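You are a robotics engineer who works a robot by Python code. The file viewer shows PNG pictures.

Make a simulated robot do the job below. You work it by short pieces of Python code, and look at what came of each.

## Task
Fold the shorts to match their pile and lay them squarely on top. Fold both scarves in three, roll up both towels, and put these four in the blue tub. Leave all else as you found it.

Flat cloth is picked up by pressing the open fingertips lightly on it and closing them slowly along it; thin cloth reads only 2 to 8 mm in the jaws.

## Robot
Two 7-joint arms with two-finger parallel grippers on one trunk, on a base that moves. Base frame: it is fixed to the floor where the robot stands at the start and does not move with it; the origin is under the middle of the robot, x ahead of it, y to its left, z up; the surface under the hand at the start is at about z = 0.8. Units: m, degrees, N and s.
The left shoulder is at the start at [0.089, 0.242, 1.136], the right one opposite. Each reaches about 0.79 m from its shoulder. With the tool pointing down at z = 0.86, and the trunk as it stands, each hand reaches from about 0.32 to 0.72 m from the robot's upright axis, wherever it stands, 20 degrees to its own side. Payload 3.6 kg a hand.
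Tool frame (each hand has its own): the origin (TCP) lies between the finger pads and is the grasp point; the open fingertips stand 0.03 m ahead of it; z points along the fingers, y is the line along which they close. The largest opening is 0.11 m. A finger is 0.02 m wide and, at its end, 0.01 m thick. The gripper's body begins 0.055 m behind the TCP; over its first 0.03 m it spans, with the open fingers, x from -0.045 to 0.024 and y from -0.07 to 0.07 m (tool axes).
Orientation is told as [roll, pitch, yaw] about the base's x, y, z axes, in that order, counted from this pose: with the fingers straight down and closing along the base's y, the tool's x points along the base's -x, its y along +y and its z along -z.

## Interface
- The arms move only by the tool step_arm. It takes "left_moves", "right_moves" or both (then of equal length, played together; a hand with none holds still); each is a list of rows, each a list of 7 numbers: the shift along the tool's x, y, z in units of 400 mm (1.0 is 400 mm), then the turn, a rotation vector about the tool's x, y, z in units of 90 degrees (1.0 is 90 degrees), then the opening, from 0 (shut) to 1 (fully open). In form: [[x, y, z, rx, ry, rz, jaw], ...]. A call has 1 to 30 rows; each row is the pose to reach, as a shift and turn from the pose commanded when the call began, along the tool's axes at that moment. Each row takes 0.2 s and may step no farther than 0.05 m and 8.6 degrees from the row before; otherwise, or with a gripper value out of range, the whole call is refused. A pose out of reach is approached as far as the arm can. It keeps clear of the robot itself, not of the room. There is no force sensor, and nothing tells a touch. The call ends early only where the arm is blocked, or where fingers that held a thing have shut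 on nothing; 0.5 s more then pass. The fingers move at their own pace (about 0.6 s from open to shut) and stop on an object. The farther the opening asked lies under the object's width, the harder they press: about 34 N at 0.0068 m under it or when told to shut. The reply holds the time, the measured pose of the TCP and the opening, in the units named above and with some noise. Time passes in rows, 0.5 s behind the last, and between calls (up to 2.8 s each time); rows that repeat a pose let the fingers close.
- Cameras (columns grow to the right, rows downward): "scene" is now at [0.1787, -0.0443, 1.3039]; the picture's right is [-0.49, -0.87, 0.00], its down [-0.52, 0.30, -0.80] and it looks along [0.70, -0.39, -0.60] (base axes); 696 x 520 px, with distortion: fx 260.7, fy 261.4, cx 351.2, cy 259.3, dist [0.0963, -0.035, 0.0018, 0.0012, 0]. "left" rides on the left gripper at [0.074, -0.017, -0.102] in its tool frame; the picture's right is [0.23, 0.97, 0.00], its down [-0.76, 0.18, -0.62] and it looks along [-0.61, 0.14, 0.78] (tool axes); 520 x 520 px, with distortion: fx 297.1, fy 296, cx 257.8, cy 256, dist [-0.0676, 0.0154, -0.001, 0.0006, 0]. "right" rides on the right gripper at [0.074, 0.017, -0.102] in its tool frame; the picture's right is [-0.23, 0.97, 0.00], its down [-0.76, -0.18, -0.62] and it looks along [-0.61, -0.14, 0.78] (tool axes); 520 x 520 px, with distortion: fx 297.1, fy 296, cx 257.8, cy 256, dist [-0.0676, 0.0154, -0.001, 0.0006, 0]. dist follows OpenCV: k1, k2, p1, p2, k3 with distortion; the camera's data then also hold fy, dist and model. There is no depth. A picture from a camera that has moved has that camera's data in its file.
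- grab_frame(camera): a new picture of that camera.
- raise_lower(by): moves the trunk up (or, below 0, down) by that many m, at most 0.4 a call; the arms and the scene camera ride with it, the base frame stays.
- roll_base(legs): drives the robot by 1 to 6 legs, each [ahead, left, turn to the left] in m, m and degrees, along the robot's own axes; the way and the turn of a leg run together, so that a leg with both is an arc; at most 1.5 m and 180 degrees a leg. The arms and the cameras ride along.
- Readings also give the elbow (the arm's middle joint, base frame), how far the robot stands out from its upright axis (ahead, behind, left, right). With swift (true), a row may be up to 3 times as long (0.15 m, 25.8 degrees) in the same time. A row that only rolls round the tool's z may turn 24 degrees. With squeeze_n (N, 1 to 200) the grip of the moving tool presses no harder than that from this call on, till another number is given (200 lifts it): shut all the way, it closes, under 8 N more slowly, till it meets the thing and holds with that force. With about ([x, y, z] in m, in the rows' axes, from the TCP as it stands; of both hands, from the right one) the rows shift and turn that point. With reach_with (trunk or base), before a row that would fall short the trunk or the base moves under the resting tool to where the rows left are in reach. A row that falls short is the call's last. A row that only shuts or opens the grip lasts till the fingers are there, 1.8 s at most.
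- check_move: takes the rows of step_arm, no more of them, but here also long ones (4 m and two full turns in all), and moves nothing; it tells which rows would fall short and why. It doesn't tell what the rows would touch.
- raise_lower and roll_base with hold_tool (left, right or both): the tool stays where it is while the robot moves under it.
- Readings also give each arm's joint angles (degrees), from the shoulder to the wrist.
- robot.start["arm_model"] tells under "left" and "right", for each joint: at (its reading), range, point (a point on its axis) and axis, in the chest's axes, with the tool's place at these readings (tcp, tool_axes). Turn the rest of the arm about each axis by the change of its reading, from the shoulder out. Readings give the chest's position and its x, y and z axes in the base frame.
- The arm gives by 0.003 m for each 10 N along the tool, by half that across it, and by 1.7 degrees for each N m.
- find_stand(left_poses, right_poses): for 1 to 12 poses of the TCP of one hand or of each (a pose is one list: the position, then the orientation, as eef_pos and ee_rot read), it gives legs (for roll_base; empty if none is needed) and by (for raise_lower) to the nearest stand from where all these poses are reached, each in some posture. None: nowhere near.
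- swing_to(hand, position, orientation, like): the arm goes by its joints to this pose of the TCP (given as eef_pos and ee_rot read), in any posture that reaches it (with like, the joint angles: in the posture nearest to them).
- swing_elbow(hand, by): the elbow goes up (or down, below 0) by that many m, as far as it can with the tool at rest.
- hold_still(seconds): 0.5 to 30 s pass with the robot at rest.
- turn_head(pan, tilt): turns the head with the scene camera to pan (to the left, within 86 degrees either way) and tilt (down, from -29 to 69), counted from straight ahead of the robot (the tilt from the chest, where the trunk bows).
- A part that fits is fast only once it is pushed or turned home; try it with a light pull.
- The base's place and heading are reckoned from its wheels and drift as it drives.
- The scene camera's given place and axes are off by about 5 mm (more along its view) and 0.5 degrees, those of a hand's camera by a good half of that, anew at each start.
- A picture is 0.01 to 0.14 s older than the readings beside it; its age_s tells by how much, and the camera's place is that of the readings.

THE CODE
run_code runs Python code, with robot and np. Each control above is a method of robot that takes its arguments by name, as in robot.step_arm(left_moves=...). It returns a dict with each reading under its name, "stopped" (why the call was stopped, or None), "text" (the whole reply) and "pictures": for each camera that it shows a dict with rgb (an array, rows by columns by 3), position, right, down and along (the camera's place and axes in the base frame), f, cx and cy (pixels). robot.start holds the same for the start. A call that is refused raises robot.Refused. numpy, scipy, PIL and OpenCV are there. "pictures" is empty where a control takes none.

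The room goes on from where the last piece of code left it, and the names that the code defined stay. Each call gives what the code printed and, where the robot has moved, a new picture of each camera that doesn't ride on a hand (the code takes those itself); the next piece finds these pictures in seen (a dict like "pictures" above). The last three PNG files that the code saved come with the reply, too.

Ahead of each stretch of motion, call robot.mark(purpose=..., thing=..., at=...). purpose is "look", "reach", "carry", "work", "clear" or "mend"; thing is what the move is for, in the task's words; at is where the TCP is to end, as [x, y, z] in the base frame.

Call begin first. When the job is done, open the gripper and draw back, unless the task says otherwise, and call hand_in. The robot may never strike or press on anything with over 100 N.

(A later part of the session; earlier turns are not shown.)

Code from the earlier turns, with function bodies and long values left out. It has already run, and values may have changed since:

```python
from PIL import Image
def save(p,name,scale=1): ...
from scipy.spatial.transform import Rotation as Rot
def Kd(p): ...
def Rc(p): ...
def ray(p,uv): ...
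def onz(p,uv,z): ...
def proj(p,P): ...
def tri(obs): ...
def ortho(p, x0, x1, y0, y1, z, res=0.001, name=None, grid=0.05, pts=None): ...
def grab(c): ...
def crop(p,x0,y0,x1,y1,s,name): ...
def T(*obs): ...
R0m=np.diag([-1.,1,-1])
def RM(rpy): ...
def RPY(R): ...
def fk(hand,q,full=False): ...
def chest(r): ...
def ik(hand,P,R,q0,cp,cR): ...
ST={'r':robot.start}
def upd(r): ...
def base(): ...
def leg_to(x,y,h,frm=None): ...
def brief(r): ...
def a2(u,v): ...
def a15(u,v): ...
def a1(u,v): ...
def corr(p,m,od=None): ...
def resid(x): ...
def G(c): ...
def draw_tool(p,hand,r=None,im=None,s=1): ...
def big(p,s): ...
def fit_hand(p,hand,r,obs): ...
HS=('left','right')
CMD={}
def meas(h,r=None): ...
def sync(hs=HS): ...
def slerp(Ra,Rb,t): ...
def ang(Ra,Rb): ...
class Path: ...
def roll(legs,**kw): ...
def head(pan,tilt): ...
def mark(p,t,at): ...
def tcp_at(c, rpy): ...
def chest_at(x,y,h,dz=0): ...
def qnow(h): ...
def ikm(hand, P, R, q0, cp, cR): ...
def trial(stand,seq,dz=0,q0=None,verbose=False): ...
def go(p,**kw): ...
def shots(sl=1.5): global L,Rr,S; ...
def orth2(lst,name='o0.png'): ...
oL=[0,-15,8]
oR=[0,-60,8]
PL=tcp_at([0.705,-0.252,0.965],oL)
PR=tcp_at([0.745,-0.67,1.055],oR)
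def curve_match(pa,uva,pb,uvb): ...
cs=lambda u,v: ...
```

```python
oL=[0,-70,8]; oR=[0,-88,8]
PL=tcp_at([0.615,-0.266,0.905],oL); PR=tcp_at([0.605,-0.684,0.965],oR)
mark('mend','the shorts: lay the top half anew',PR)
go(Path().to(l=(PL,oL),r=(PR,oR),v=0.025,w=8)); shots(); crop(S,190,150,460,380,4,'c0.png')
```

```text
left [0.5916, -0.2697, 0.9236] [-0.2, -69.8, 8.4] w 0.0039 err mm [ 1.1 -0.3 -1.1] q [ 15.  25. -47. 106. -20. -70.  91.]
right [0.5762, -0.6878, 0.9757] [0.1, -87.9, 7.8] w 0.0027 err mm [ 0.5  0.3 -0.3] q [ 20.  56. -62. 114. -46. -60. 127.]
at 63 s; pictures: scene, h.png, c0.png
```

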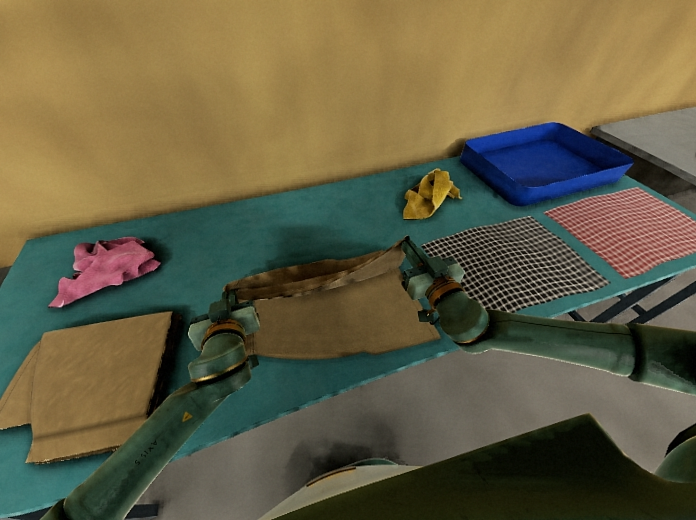

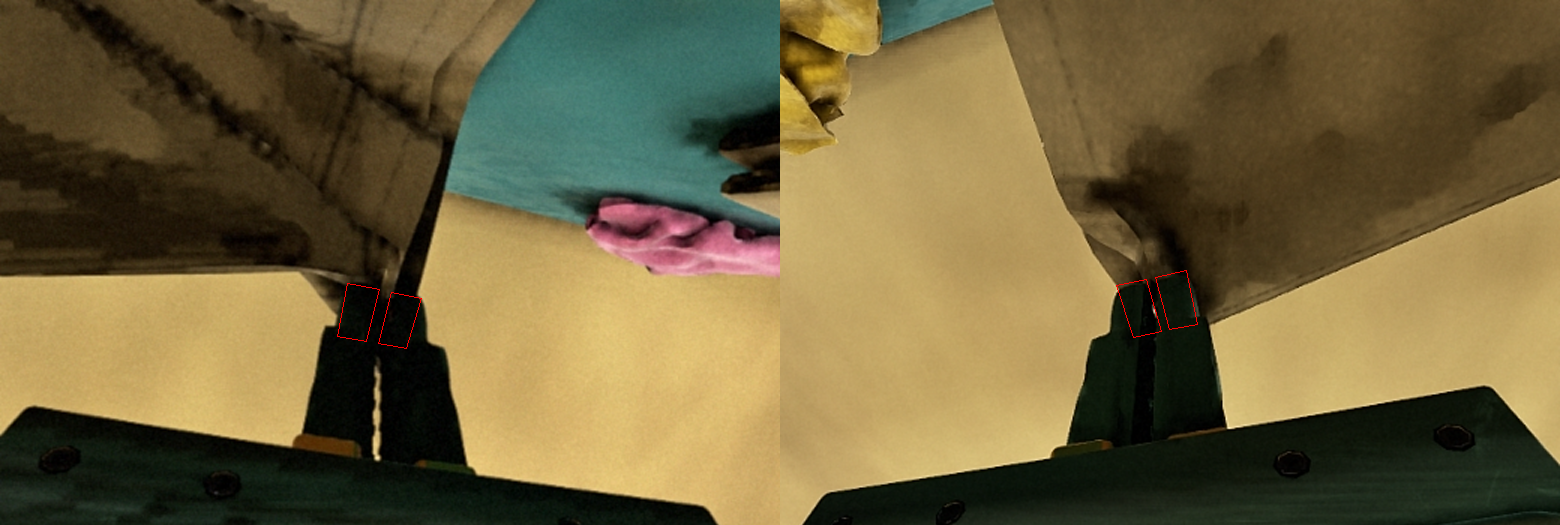

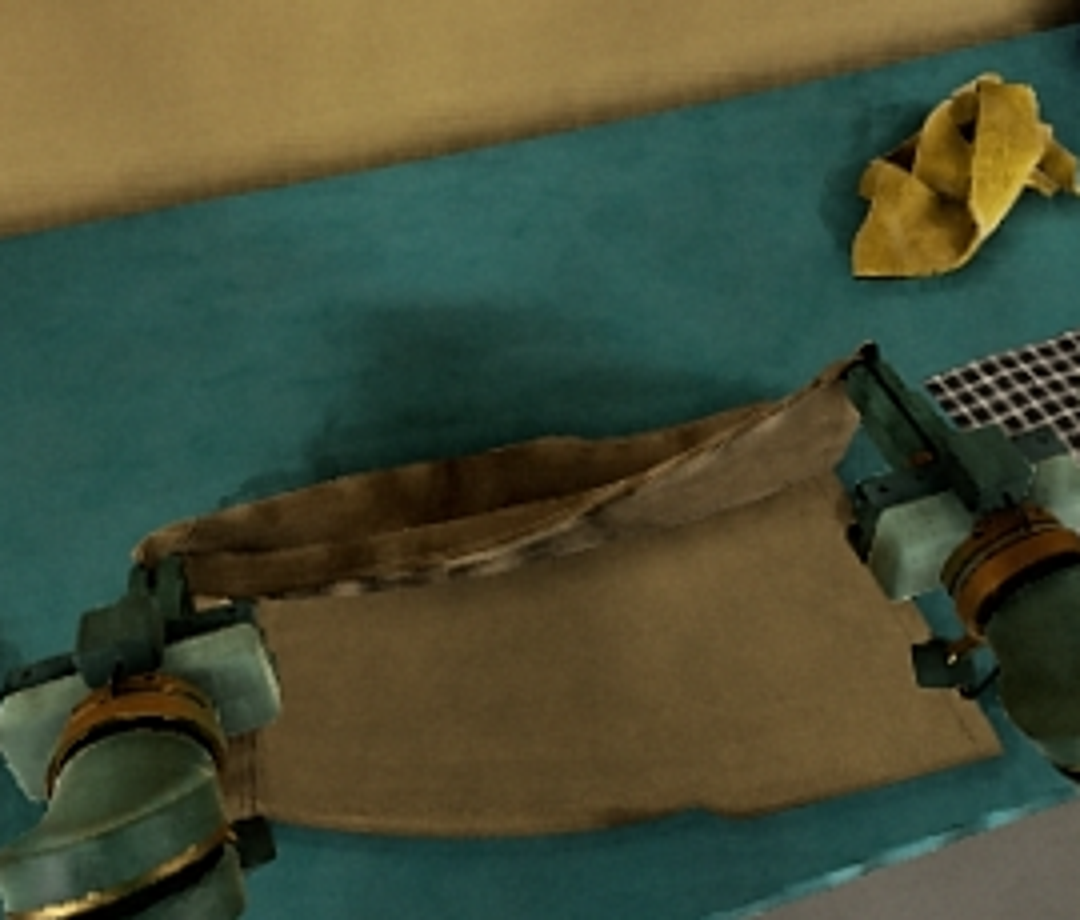

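```python
oL=[0,-62,8]; oR=[0,-88,8]
PL=tcp_at([0.545,-0.274,0.842],oL); PR=tcp_at([0.505,-0.698,0.86],oR)
go(Path().to(l=(PL,oL),r=(PR,oR),v=0.025,w=8)); shots(); ortho(S,0.35,0.8,-0.85,-0.15,0.812,res=0.0006,name='o0.png');
```

```text
left [0.5238, -0.2773, 0.8647] [0.4, -61.9, 7.6] w 0.0039 err mm [ 0.4 -0.3 -0.2] q [  6.  26. -49. 108. -20. -72.  94.]
right [0.476, -0.702, 0.871] [2.8, -88.0, 5.4] w 0.0027 err mm [ 0.3  0.1 -0. ] q [  5.  52. -66. 102. -67. -71. 150.]
at 65 s; pictures: scene, h.png, o0.png
```

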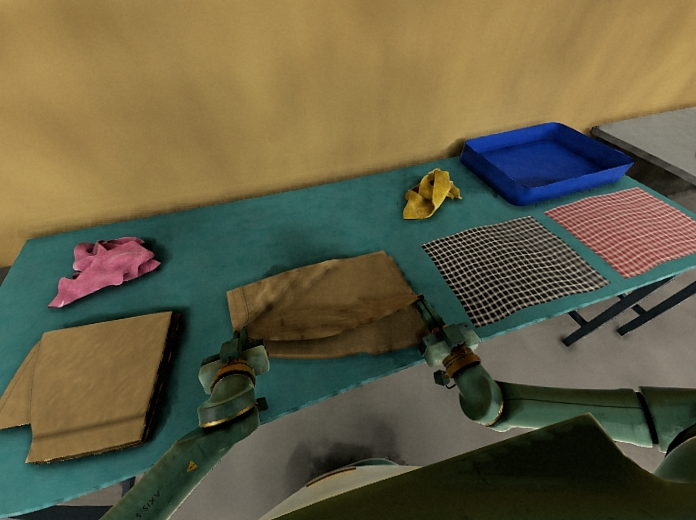

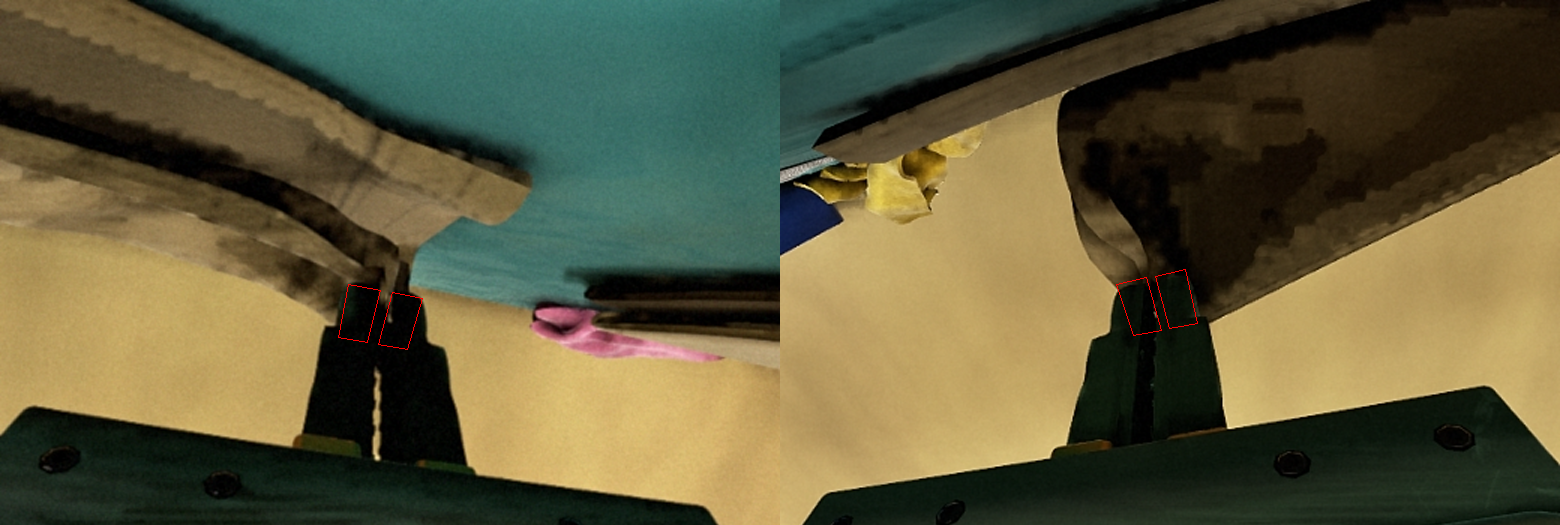

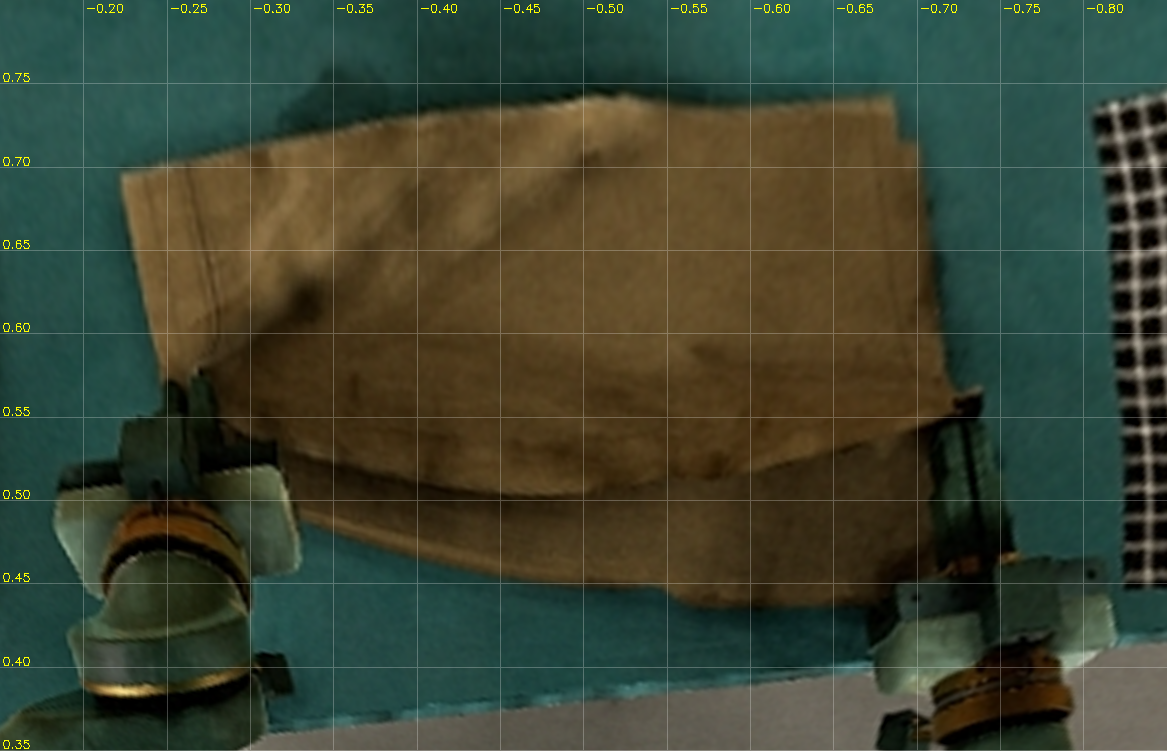

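```python
oL=[0,-52,8]; oR=[0,-82,8]
PL=tcp_at([0.522,-0.277,0.826],oL); PR=tcp_at([0.463,-0.713,0.828],oR)
go(Path().to(l=(PL,oL),r=(PR,oR),v=0.018,w=5))
S=G('scene'); ortho(S,0.35,0.8,-0.85,-0.15,0.812,res=0.0006,name='o1.png');
p=Path().to(l=(PL+[-0.003,0,0],None,0.35),r=(PR+[-0.003,0,0],None,0.35),n=2)
p.to(l=(PL+[-0.035,0,0.015],),r=(PR+[-0.04,-0.005,0.005],),n=2)
p.to(l=(PL+[-0.04,0.02,0.10],[0,-30,8]),r=(PR+[-0.02,-0.0,0.12],[0,-45,8]),lvia=[PL+[-0.05,0,0.06]],rvia=[PR+[-0.05,-0.01,0.06]])
mark('clear','the shorts',p.last('right')[0])
go(p); shots(); ortho(S,0.35,0.8,-0.85,-0.15,0.812,res=0.0006,name='o0.png');
```

```text
left [0.5049, -0.2799, 0.8522] [0.3, -52.0, 7.9] w 0.0039 err mm [ 0.2 -0.5 -0.1] q [  5.  25. -46. 111.  -7. -78.  88.]
right [0.4357, -0.7166, 0.8416] [1.0, -82.3, 7.2] w 0.0027 err mm [ 0.7  0.3 -0.5] q [  0.  54. -67. 102. -67. -71. 151.]
NOT RUN 9 right hand would fall short: row 9 (row 9: joint 4 at its end (1 is at the shoulder); short by 0.018 m and 6.0 degrees; the last pose is in reach with the trunk moved by 0.05 m; with reach_with the robot looks for a place from which the rows are in reach)
at 67 s; pictures: scene, o1.png, h.png, o0.png
```

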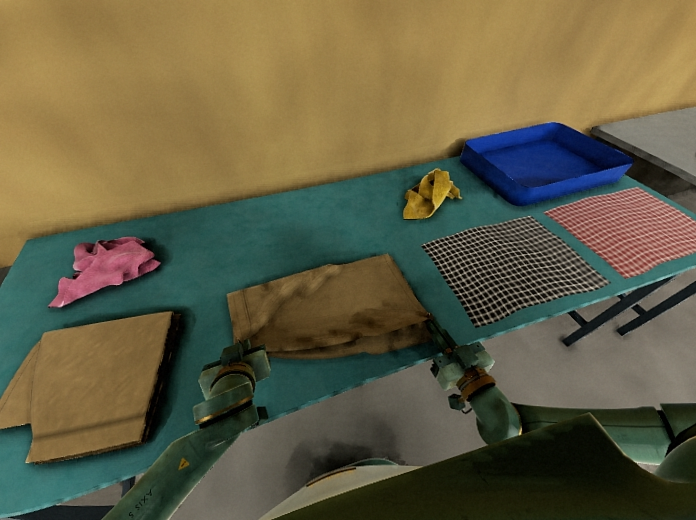

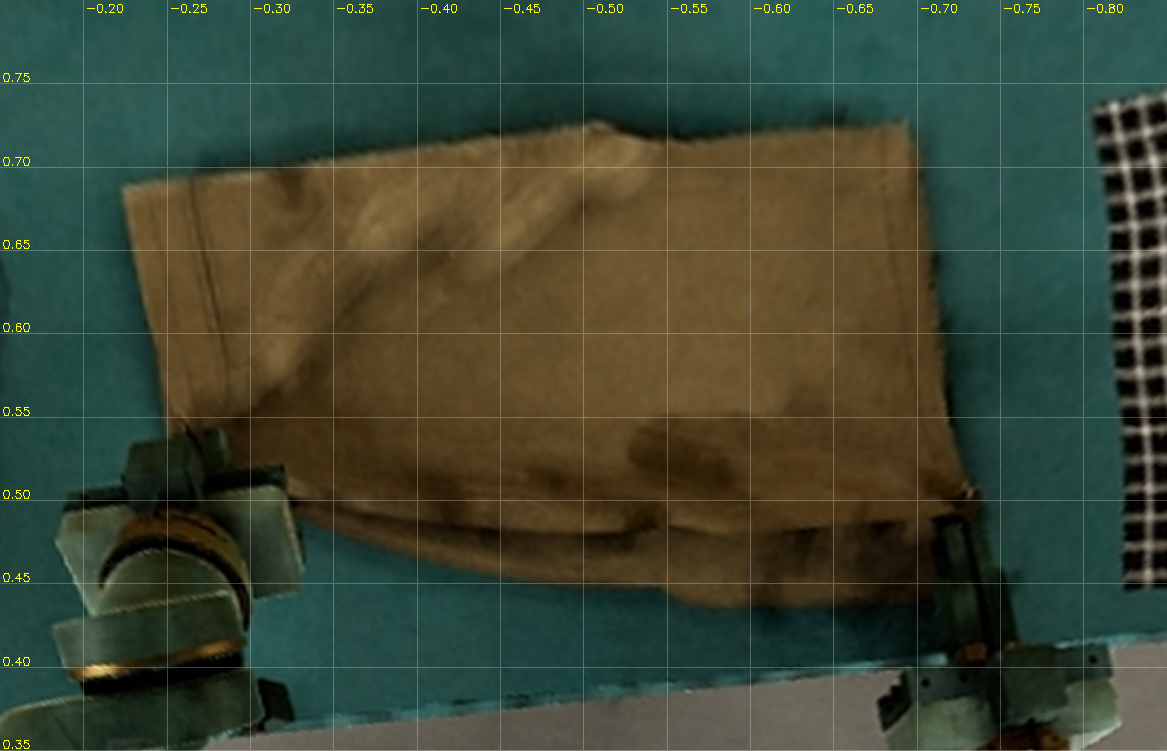

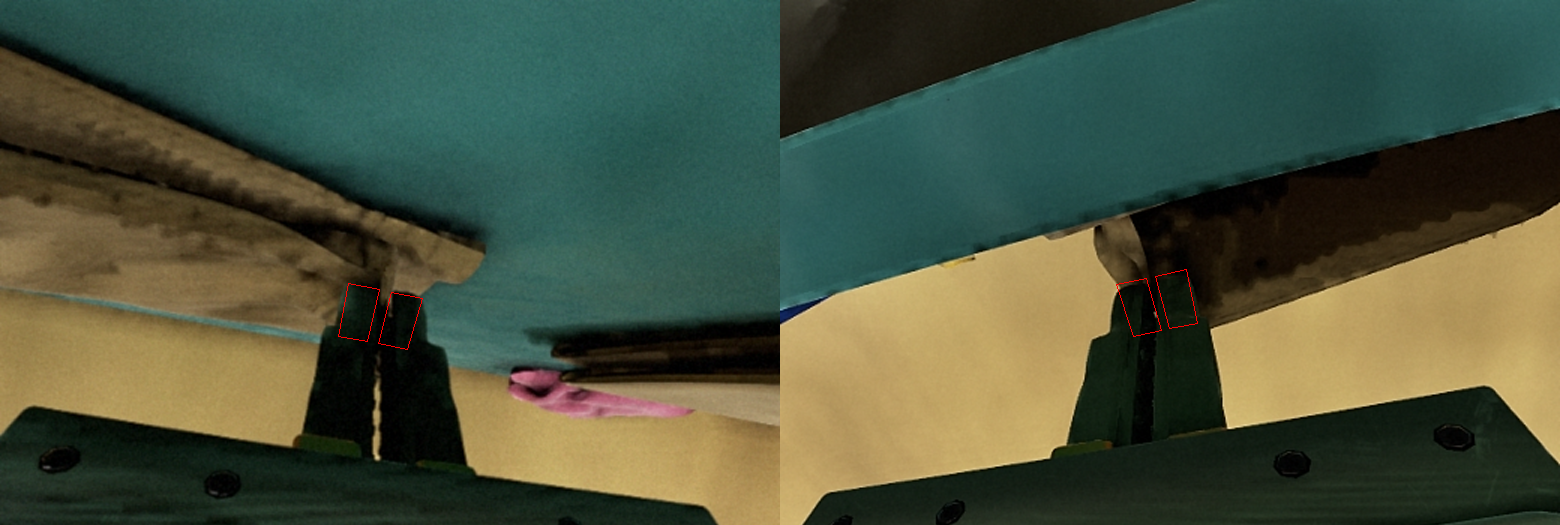

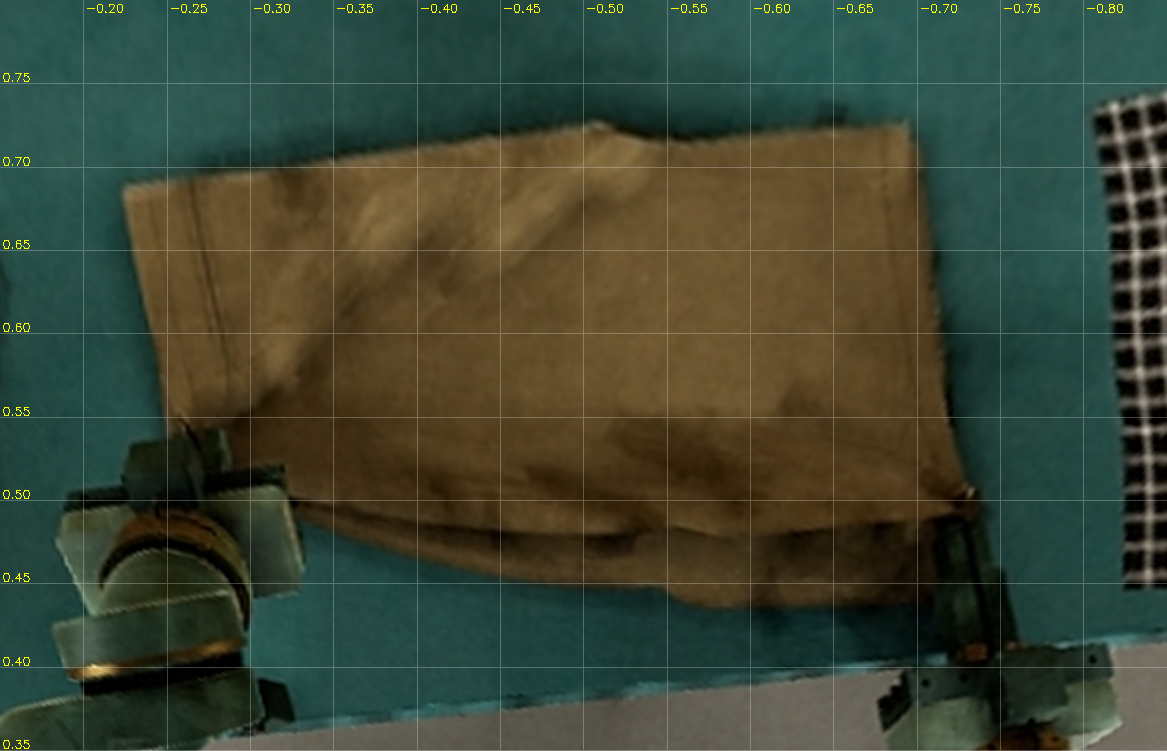

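```python
p=Path().to(l=(PL+[-0.003,0,0],),r=(PR+[-0.012,0,0],),n=1)
p.to(l=(PL+[-0.006,0,0],None,0.35),r=(PR+[-0.016,0,0],None,0.35),n=2)
p.to(l=(PL+[-0.035,0,0.015],),r=(PR+[-0.05,-0.005,0.005],),n=2)
p.to(l=(PL+[-0.03,0.02,0.11],[0,-30,8]),r=(PR+[0.04,-0.02,0.12],[0,-40,8]),lvia=[PL+[-0.05,0,0.06]],rvia=[PR+[-0.04,-0.02,0.08]])
mark('clear','the shorts',p.last('right')[0])
go(p); shots(); ortho(S,0.35,0.8,-0.85,-0.15,0.812,res=0.0006,name='o0.png');
```

```text
left [0.4757, -0.2604, 0.9619] [0.0, -29.9, 8.1] w 0.0381 err mm [ 1.  -1.  -0.4] q [   5.   11.  -23.  133.   42. -130.   77.]
right [0.4753, -0.7369, 0.9616] [0.3, -40.0, 8.0] w 0.0385 err mm [ 0.3  0.  -0.5] q [ 23.  78. -56. 138.  32. -66.  89.]
at 70 s; pictures: scene, h.png, o0.png
```

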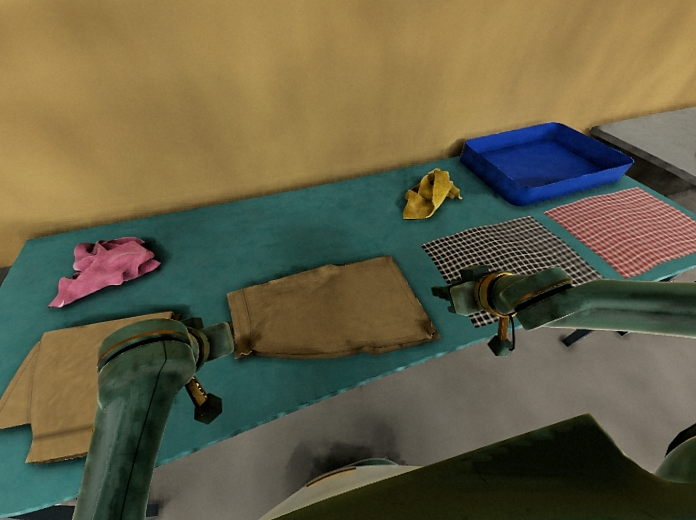

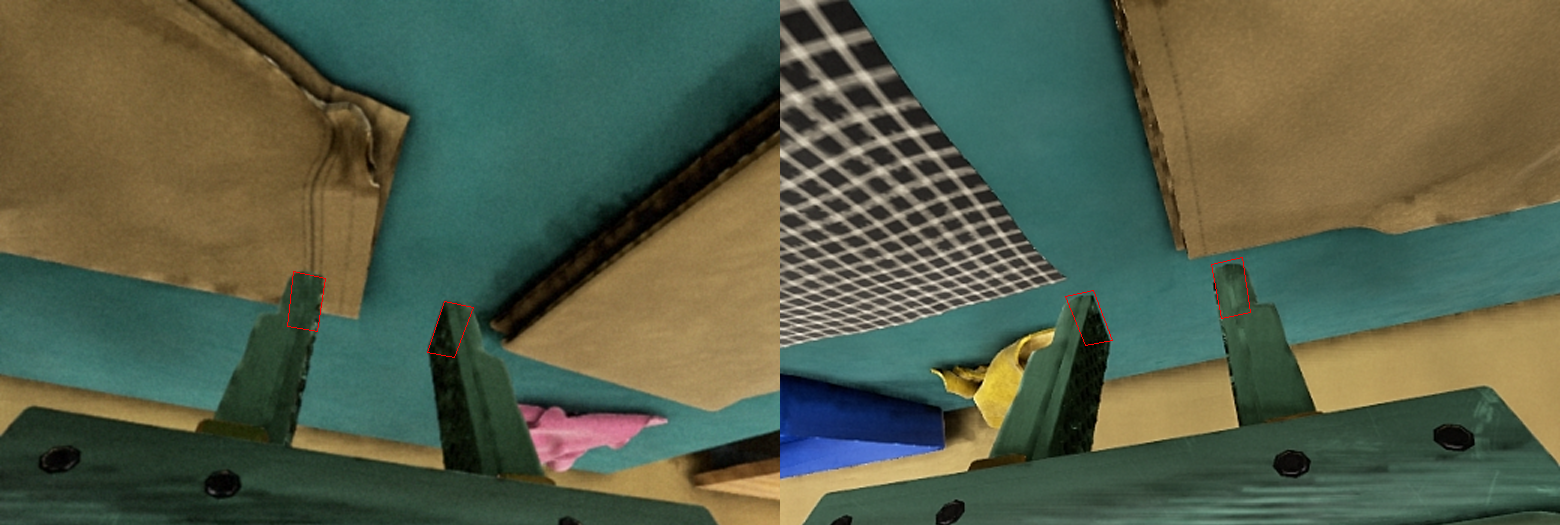

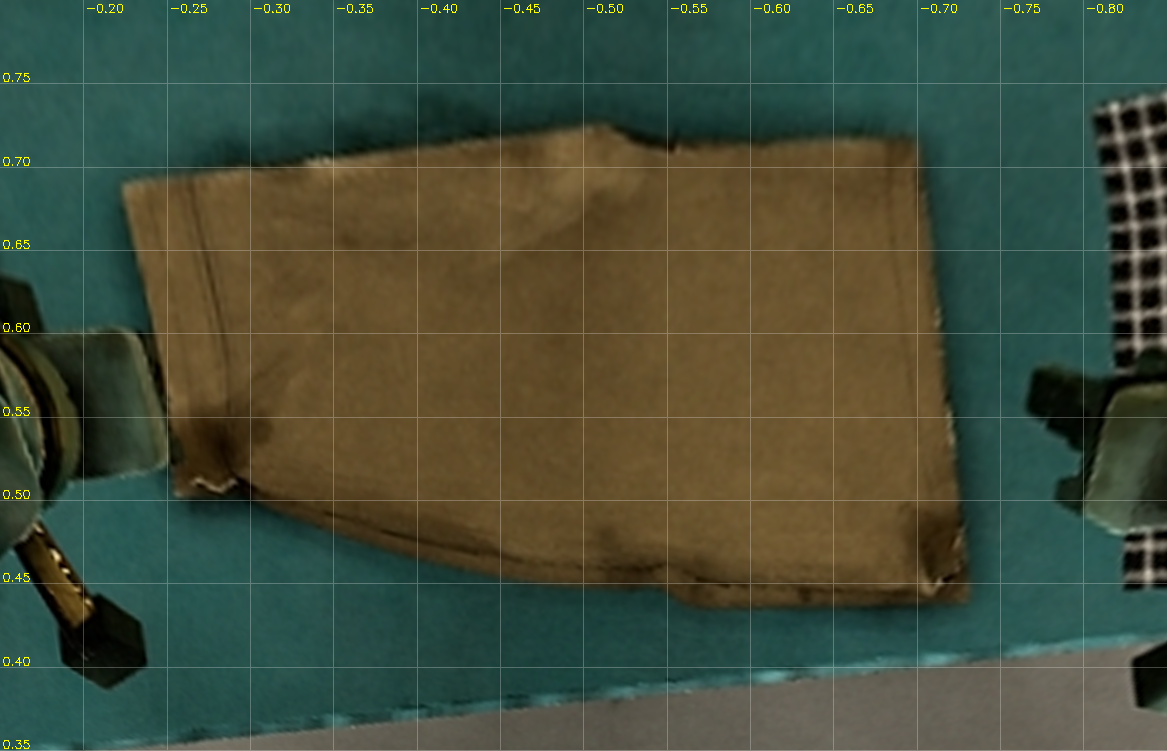

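```python
def ORI(line,tilt,lean,spin):
    return (Rot.from_euler('z',line,degrees=True)*Rot.from_euler('y',-tilt,degrees=True)*Rot.from_euler('x',lean,degrees=True)*Rot.from_euler('z',spin,degrees=True)).as_matrix()@R0m
def pair(mid,line,tilt,half=0.08,lean=12):
    a=np.radians(line); n=np.array([-np.sin(a),np.cos(a),0]); mid=np.array(mid,float)
    return (mid+half*n,ORI(line,tilt,-lean,-90)),(mid-half*n,ORI(line,tilt,lean,90))
def mkseq(lst): return {'left':[a for a,b in lst],'right':[b for a,b in lst]}
q0={'left':[70,20,-60,80,80,-90,70],'right':[80,20,-70,80,90,-90,-60]}
pick=[pair([0.597,-0.262,0.802],99,-5),pair([0.60,-0.42,1.08],97,0),pair([0.58,-0.45,1.33],80,15)]
for st in [(0.15,-0.25,20),(0.18,-0.3,25),(0.2,-0.35,35),(0.2,-0.4,45),(0.22,-0.45,50)]:
    print(st,trial(st,mkseq(pick),q0=q0))
lay=[pair([0.45,-0.01,1.33],-1,25),pair([0.69,-0.01,1.08],-1,30),pair([0.41,-0.01,0.86],-1,55)]
q1={'left':[110,20,-80,100,120,-110,0],'right':[110,20,-80,100,120,-110,0]}
for st in [(0.0,-0.01,-1),(0.05,-0.01,-1),(0.1,-0.01,-1)]:
    print(st,trial(st,mkseq(lay),q0=q1))
def fs(lst):
    f=lambda c,R:[*map(float,tcp_at(c,R)),*map(float,RPY(R))]
    r=robot.find_stand(left_poses=[f(*a) for a,b in lst],right_poses=[f(*b) for a,b in lst]); print(r['legs'],r['by'])
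fs(pick); fs(lay)
```

```text
(0.15, -0.25, 20) [[(0.0, 13), (0.086, 1), (0.113, 1)], [(0.0, 42), (0.0, 19), (0.074, 1)]]
(0.18, -0.3, 25) [[(0.0, 19), (0.062, 1), (0.078, 1)], [(0.0, 44), (0.0, 20), (0.074, 1)]]
(0.2, -0.35, 35) [[(0.0, 20), (0.058, 1), (0.057, 1)], [(0.0, 52), (0.0, 20), (0.082, 1)]]
(0.2, -0.4, 45) [[(0.0, 18), (0.056, 1), (0.043, 1)], [(0.0, 58), (0.0, 20), (0.079, 1)]]
(0.22, -0.45, 50) [[(0.0, 22), (0.029, 1), (0.013, 1)], [(0.0, 57), (0.0, 17), (0.075, 1)]]
(0.0, -0.01, -1) [[(0.0, 26), (0.0, 40), (0.0, 27)], [(0.0, 27), (0.0, 37), (0.0, 28)]]
(0.05, -0.01, -1) [[(0.0, 22), (0.0, 48), (0.0, 21)], [(0.0, 23), (0.0, 44), (0.0, 23)]]
(0.1, -0.01, -1) [[(0.0, 18), (0.0, 48), (0.0, 18)], [(0.0, 19), (0.0, 48), (0.0, 19)]]
[[0.15, -0.075, 0.0], [0.0, 0.0, 30.0]] -0.1
[[0.0, 0.45, 0.0]] 0.0
at 70 s; pictures: scene
```

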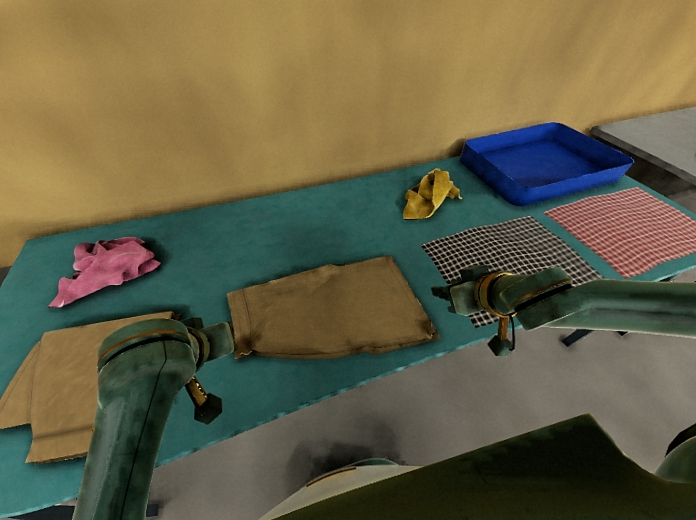

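```python
pick=[pair([0.597,-0.262,0.802],99,-5),pair([0.585,-0.29,1.0],90,0),pair([0.57,-0.28,1.17],70,10),pair([0.56,-0.26,1.33],45,22)]
for st in [(0.12,-0.3,15),(0.15,-0.3,25),(0.18,-0.35,25),(0.2,-0.4,30),(0.18,-0.4,20),(0.2,-0.45,35)]:
    print(st,trial(st,mkseq(pick),q0=q0))
trial((0.18,-0.38,25),mkseq(pick),q0=q0,verbose=True)
```

```text
(0.12, -0.3, 15) [[(0.0, 24), (0.0, 22), (0.0, 25), (0.0, 18)], [(0.013, 10), (0.0, 32), (0.0, 19), (0.0, 15)]]
(0.15, -0.3, 25) [[(0.0, 16), (0.0, 13), (0.0, 17), (0.0, 19)], [(0.0, 41), (0.0, 34), (0.0, 17), (0.0, 10)]]
(0.18, -0.35, 25) [[(0.0, 27), (0.0, 23), (0.0, 26), (0.0, 17)], [(0.0, 34), (0.0, 35), (0.0, 20), (0.0, 13)]]
(0.2, -0.4, 30) [[(0.0, 32), (0.0, 28), (0.0, 25), (0.0, 17)], [(0.0, 34), (0.0, 36), (0.0, 22), (0.0, 15)]]
(0.18, -0.4, 20) [[(0.0, 39), (0.0, 25), (0.0, 22), (0.0, 15)], [(0.008, 8), (0.0, 34), (0.0, 23), (0.0, 19)]]
(0.2, -0.45, 35) [[(0.0, 33), (0.0, 30), (0.0, 27), (0.0, 20)], [(0.0, 30), (0.0, 37), (0.0, 24), (0.0, 17)]]
left [ 0.518 -0.275  0.802] [ 44.   9. -82.  93.  61. -96.  94.] 0.0
left [ 0.505 -0.29   1.   ] [  78.    6.  -88.  113.  102. -116.  118.] 0.0
left [ 0.495 -0.253  1.17 ] [ 105.    9.  -78.  116.  134. -126.  105.] 0.0
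left [ 0.503 -0.203  1.33 ] [ 134.   19.  -81.  108.  147. -116.   58.] 0.0001
right [ 0.676 -0.249  0.802] [  62.    4.  -76.   43.   98. -102.  -94.] 0.0
right [ 0.665 -0.29   1.   ] [  82.   29.  -83.   87.  128. -113.  -60.] 0.0
right [ 0.645 -0.307  1.17 ] [ 100.   40.  -78.  103.  142. -111.  -34.] 0.0
right [ 0.617 -0.317  1.33 ] [ 123.   42.  -76.  107.  148. -110.   -4.] 0.0001
at 70 s; pictures: none, as the robot has not moved
```

```python
(cl,RL),(cr,RR)=pair([0.597,-0.262,0.86],99,-5,half=0.082)
PL=tcp_at(cl,RL); PR=tcp_at(cr,RR)
mark('reach','the waistband of the shorts',PR)
roll([leg_to(0.2,-0.39,28)])
p=Path().to(l=(PL,RL,0.43),r=(PR,RR,0.43),lvia=[PL+[-0.03,0.08,0.08]],rvia=[PR+[0.02,-0.1,0.1]],w=8.3)
go(p); head(-8,52); shots(); brief(ST['r'])
```

```text
base [0.2024, -0.3921, 28.6] None
left [0.5182, -0.2711, 0.891] [-5.2, -12.1, 10.0] w 0.0471 err mm [-0.9  0.5 -0.3] q [  15.   -5.  -48.  105.   50. -129.   77.]
right [0.675, -0.246, 0.8905] [5.1, -12.0, -172.0] w 0.0475 err mm [ 0.9  1.  -0.8] q [  66.   14.  -79.   64.  108. -110.  -76.]
t 78.1 stopped None base [0.2023, -0.3922, 28.5] chest [0.2284, -0.3794, 1.2785]
  left [0.5183, -0.2714, 0.8911] [-5.2, -12.1, 10.0] w 0.0471 q [15.2, -5.1, -47.6, 104.9, 49.5, -128.9, 76.6]
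  right [0.6751, -0.2462, 0.8906] [5.1, -12.0, -172.1] w 0.0475 q [65.9, 13.9, -79.0, 63.6, 108.1, -109.6, -76.5]
at 78 s; pictures: scene, h.png
```

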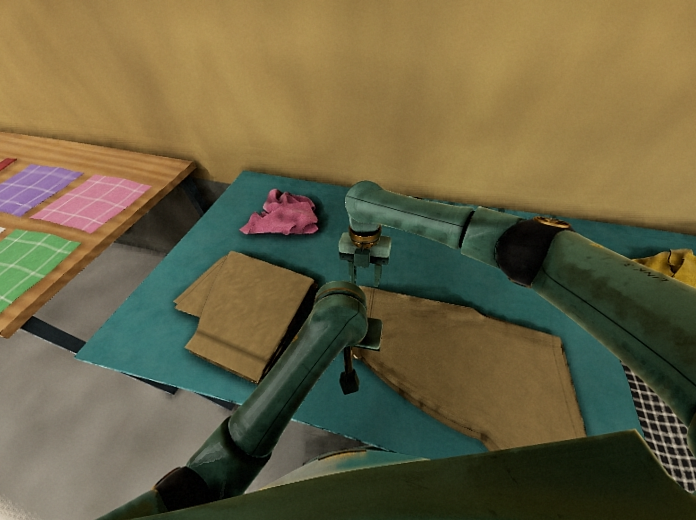

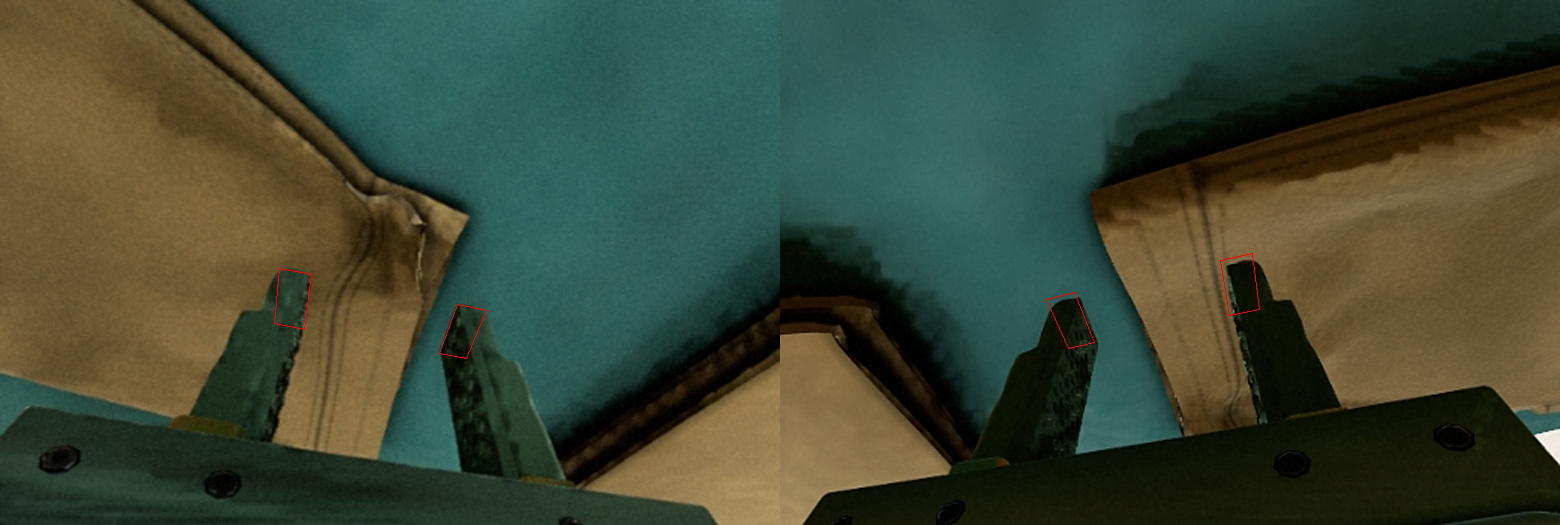

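```python
k=dict(res=0.00025,grid=0.02)
orth2([((L,0.46,0.6,-0.36,-0.2,0.807),k),((Rr,0.6,0.74,-0.34,-0.18,0.807),k)])
for z in (0.803,0.81): print(onz(L,[a15(469,215),a15(425,325)],z),onz(Rr,[a15(311,192),a15(350,300)],z))
```

```text
[[ 0.5086 -0.2494  0.803 ]
 [ 0.5701 -0.2402  0.803 ]] [[ 0.6823 -0.2328  0.803 ]
 [ 0.6263 -0.241   0.803 ]]
[[ 0.5053 -0.2511  0.81  ]
 [ 0.5643 -0.2423  0.81  ]] [[ 0.6856 -0.2333  0.81  ]
 [ 0.6318 -0.2412  0.81  ]]
at 78 s; pictures: o0.png
```

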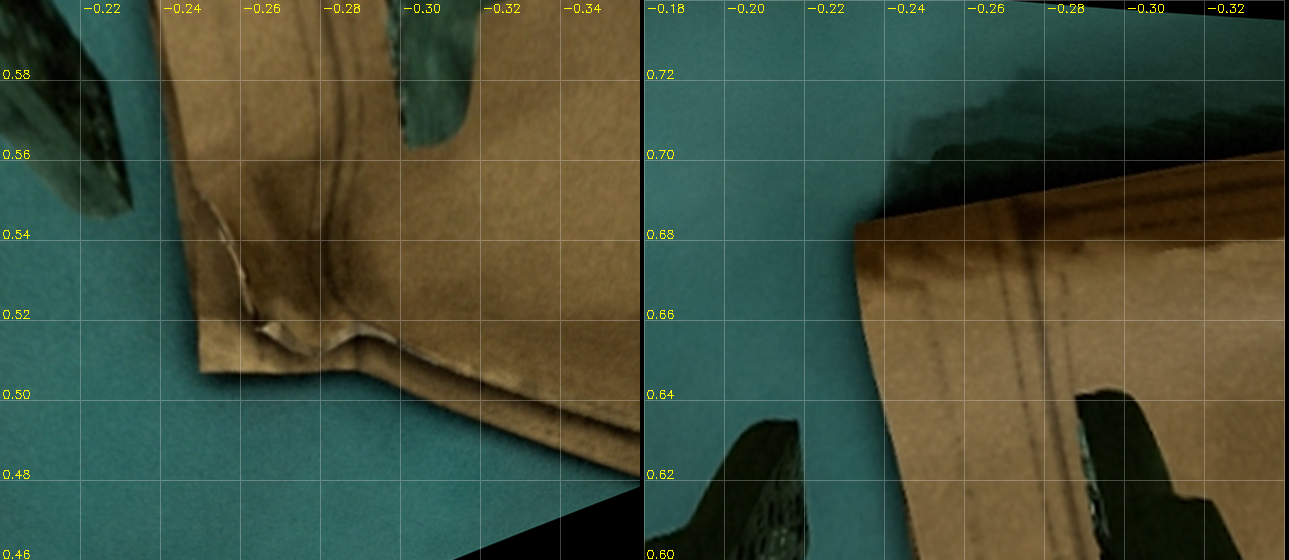

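```python
PL=tcp_at([0.524,-0.270,0.806],RL); PR=tcp_at([0.677,-0.255,0.802],RR)
mark('reach','the waistband of the shorts',PR)
go(Path().to(l=(PL+[0,0,0.012],RL,0.475),r=(PR+[0,0,0.012],RR,0.455),n=2).to(l=(PL,),r=(PR,),n=2)); shots()
```

```text
left [0.526, -0.2663, 0.8373] [-5.1, -11.9, 10.0] w 0.0521 err mm [-1.1  0.4 -0. ] q [  18.   -1.  -51.   96.   44. -112.   70.]
right [0.6727, -0.2516, 0.8332] [5.2, -12.0, -172.0] w 0.0505 err mm [-0.4  1.2 -0.1] q [  61.   10.  -78.   54.  100. -102.  -85.]
at 79 s; pictures: scene, h.png
```

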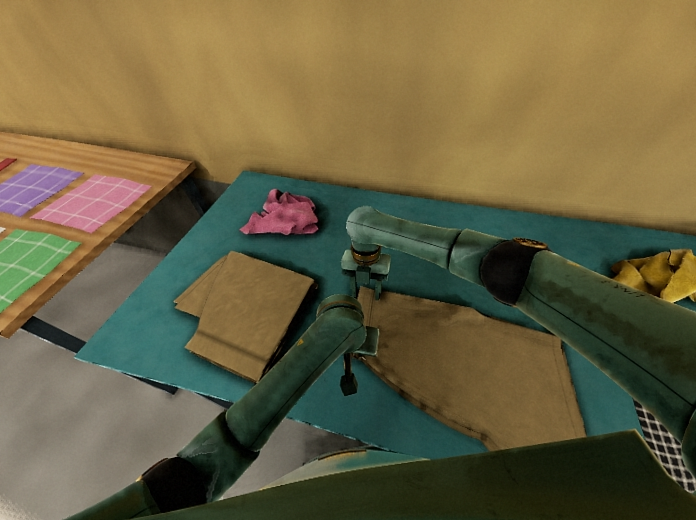

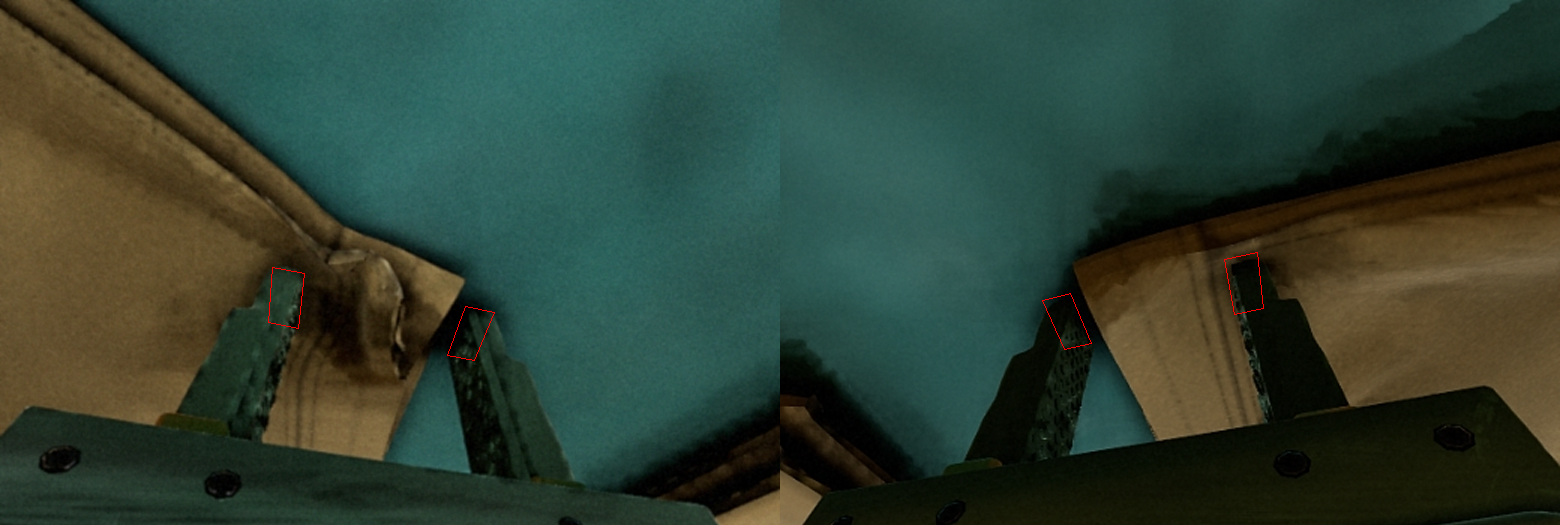

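```python
PL=PL-[0,0,0.004]; PR=PR-[0,0,0.004]
Path().to(l=(PL,),r=(PR,),n=1).run(); shots()
```

```text
left [0.5259, -0.2667, 0.8361] [-5.1, -12.0, 10.0] w 0.0521 err mm [-1.2  0.   2.8] q [  18.   -1.  -51.   95.   44. -112.   70.]
right [0.673, -0.2525, 0.8315] [5.3, -12.0, -172.1] w 0.0507 err mm [-0.1  0.3  2.2] q [  60.   10.  -78.   54.  100. -102.  -86.]
at 80 s; pictures: scene, h.png
```

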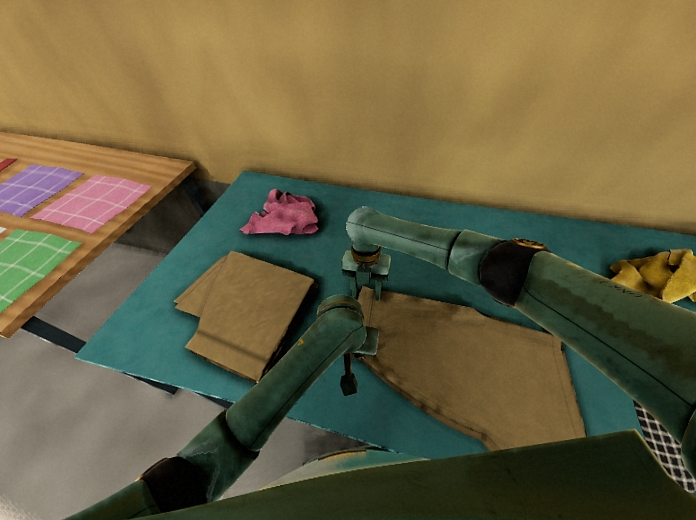

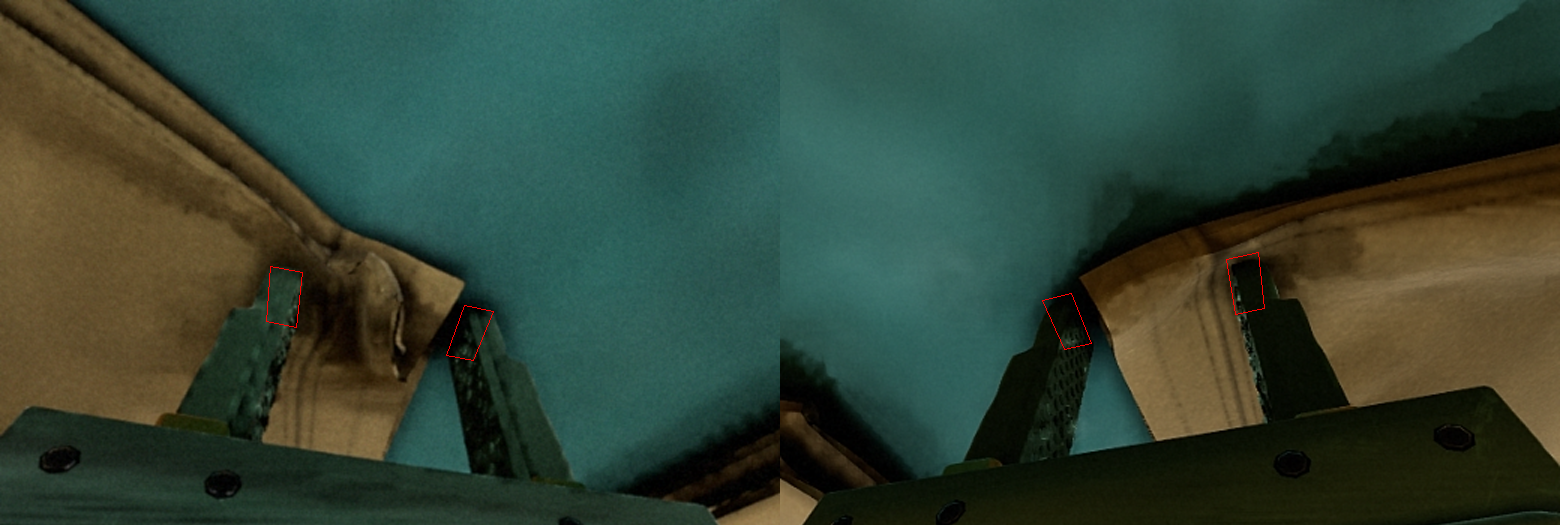

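```python
d=np.array([np.cos(np.radians(-81)),np.sin(np.radians(-81)),0])
p=Path().to(l=(PL+0.021*d,None,0.09),r=(PR+0.020*d,None,0.09),n=9).to(l=(PL+0.022*d+[0,0,0.001],None,0),r=(PR+0.021*d+[0,0,0.001],None,0),n=2)
p.run(); shots()
```

```text
left [0.5303, -0.2876, 0.8379] [-5.0, -12.1, 10.1] w 0.0068 err mm [-0.2  0.9  3.6] q [  18.   -4.  -53.   93.   42. -112.   72.]
right [0.6758, -0.2703, 0.8327] [5.0, -12.1, -172.0] w 0.0107 err mm [-0.6  3.3  2.4] q [  60.   14.  -78.   59.  100. -102.  -85.]
at 87 s; pictures: scene, h.png
```

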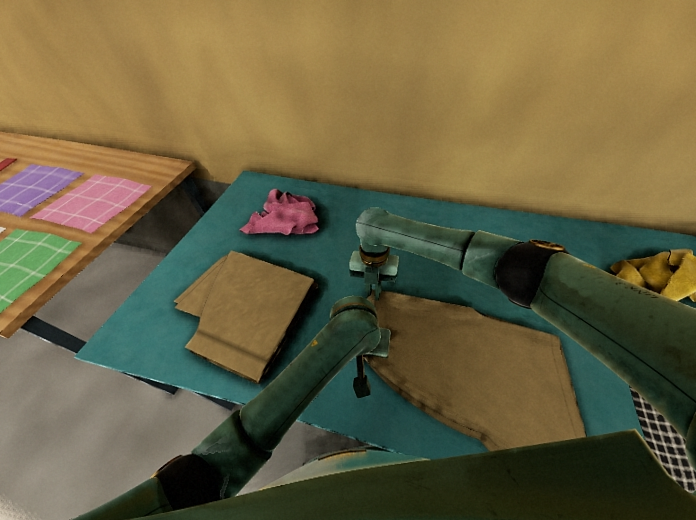

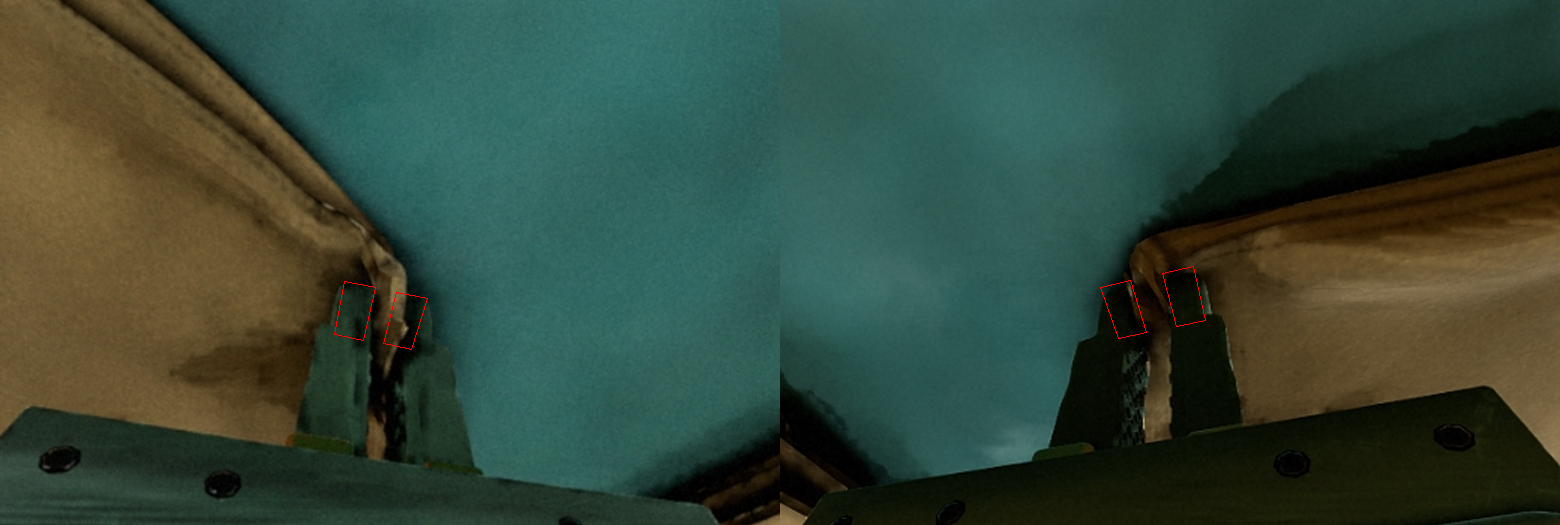

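```python
def FR(line,tilt,roll_=0): return (Rot.from_euler('z',line,degrees=True)*Rot.from_euler('y',-tilt,degrees=True)*Rot.from_euler('x',roll_,degrees=True)).as_matrix()
class Rigid:
    def __init__(s,line,tilt,mid=None):
        tips=[CMD[h][0]+CMD[h][1]@np.array([0,0,0.03]) for h in HS]
        s.mid=np.mean(tips,0) if mid is None else np.array(mid,float); s.line=line; s.tilt=tilt
        F=FR(line,tilt); s.rel={h:(F.T@(CMD[h][0]-s.mid),F.T@CMD[h][1]) for h in HS}
    def pose(s,h,mid,line,tilt,j=None):
        F=FR(line,tilt); return (np.array(mid)+F@s.rel[h][0],F@s.rel[h][1],j)
    def path(s,keys,p=None,v=0.035,w=6,smooth=True):
        # keys: list of (mid,line,tilt)
        from scipy.interpolate import PchipInterpolator
        p=p or Path()
        K=np.array([np.r_[s.mid,s.line,s.tilt]]+[np.r_[m,l,t] for m,l,t in keys],float)
        d=np.diff(K,axis=0); T=np.r_[0,np.cumsum(np.maximum(np.linalg.norm(d[:,:3],axis=1)/v,np.linalg.norm(d[:,3:],axis=1)/w))]
        n=int(np.ceil(T[-1]))
        f=PchipInterpolator(T,K) if smooth and len(K)>2 else (lambda t:np.array([np.interp(t,T,K[:,i]) for i in range(5)]))
        for t in np.linspace(0,T[-1],n+1)[1:]:
            k=f(t); p.to(l=s.pose('left',k[:3],k[3],k[4]),r=s.pose('right',k[:3],k[3],k[4]),n=1)
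        s.end=(K[-1,:3],K[-1,3],K[-1,4]); return p
    def done(s): s.mid,s.line,s.tilt=s.end
W=Rigid(99,-5); print(W.mid)
mark('carry','the shorts',[0.6,-0.31,0.98])
p=W.path([([0.60,-0.31,0.95],96,0)],v=0.025)
if go(p): W.done()
shots()
```

```text
[ 0.6038 -0.2836  0.8031]
left [0.526, -0.3133, 0.9822] [-0.2, -11.8, 5.9] w 0.0047 err mm [-0.8  0.5  0.5] q [  58.   -0.  -80.  107.   92. -132.  120.]
right [0.6738, -0.3061, 0.9765] [-0.1, -12.0, -174.1] w 0.0102 err mm [ 0.6  0.1 -0.5] q [  71.   32.  -77.   90.  119. -113.  -64.]
at 89 s; pictures: scene, h.png
```

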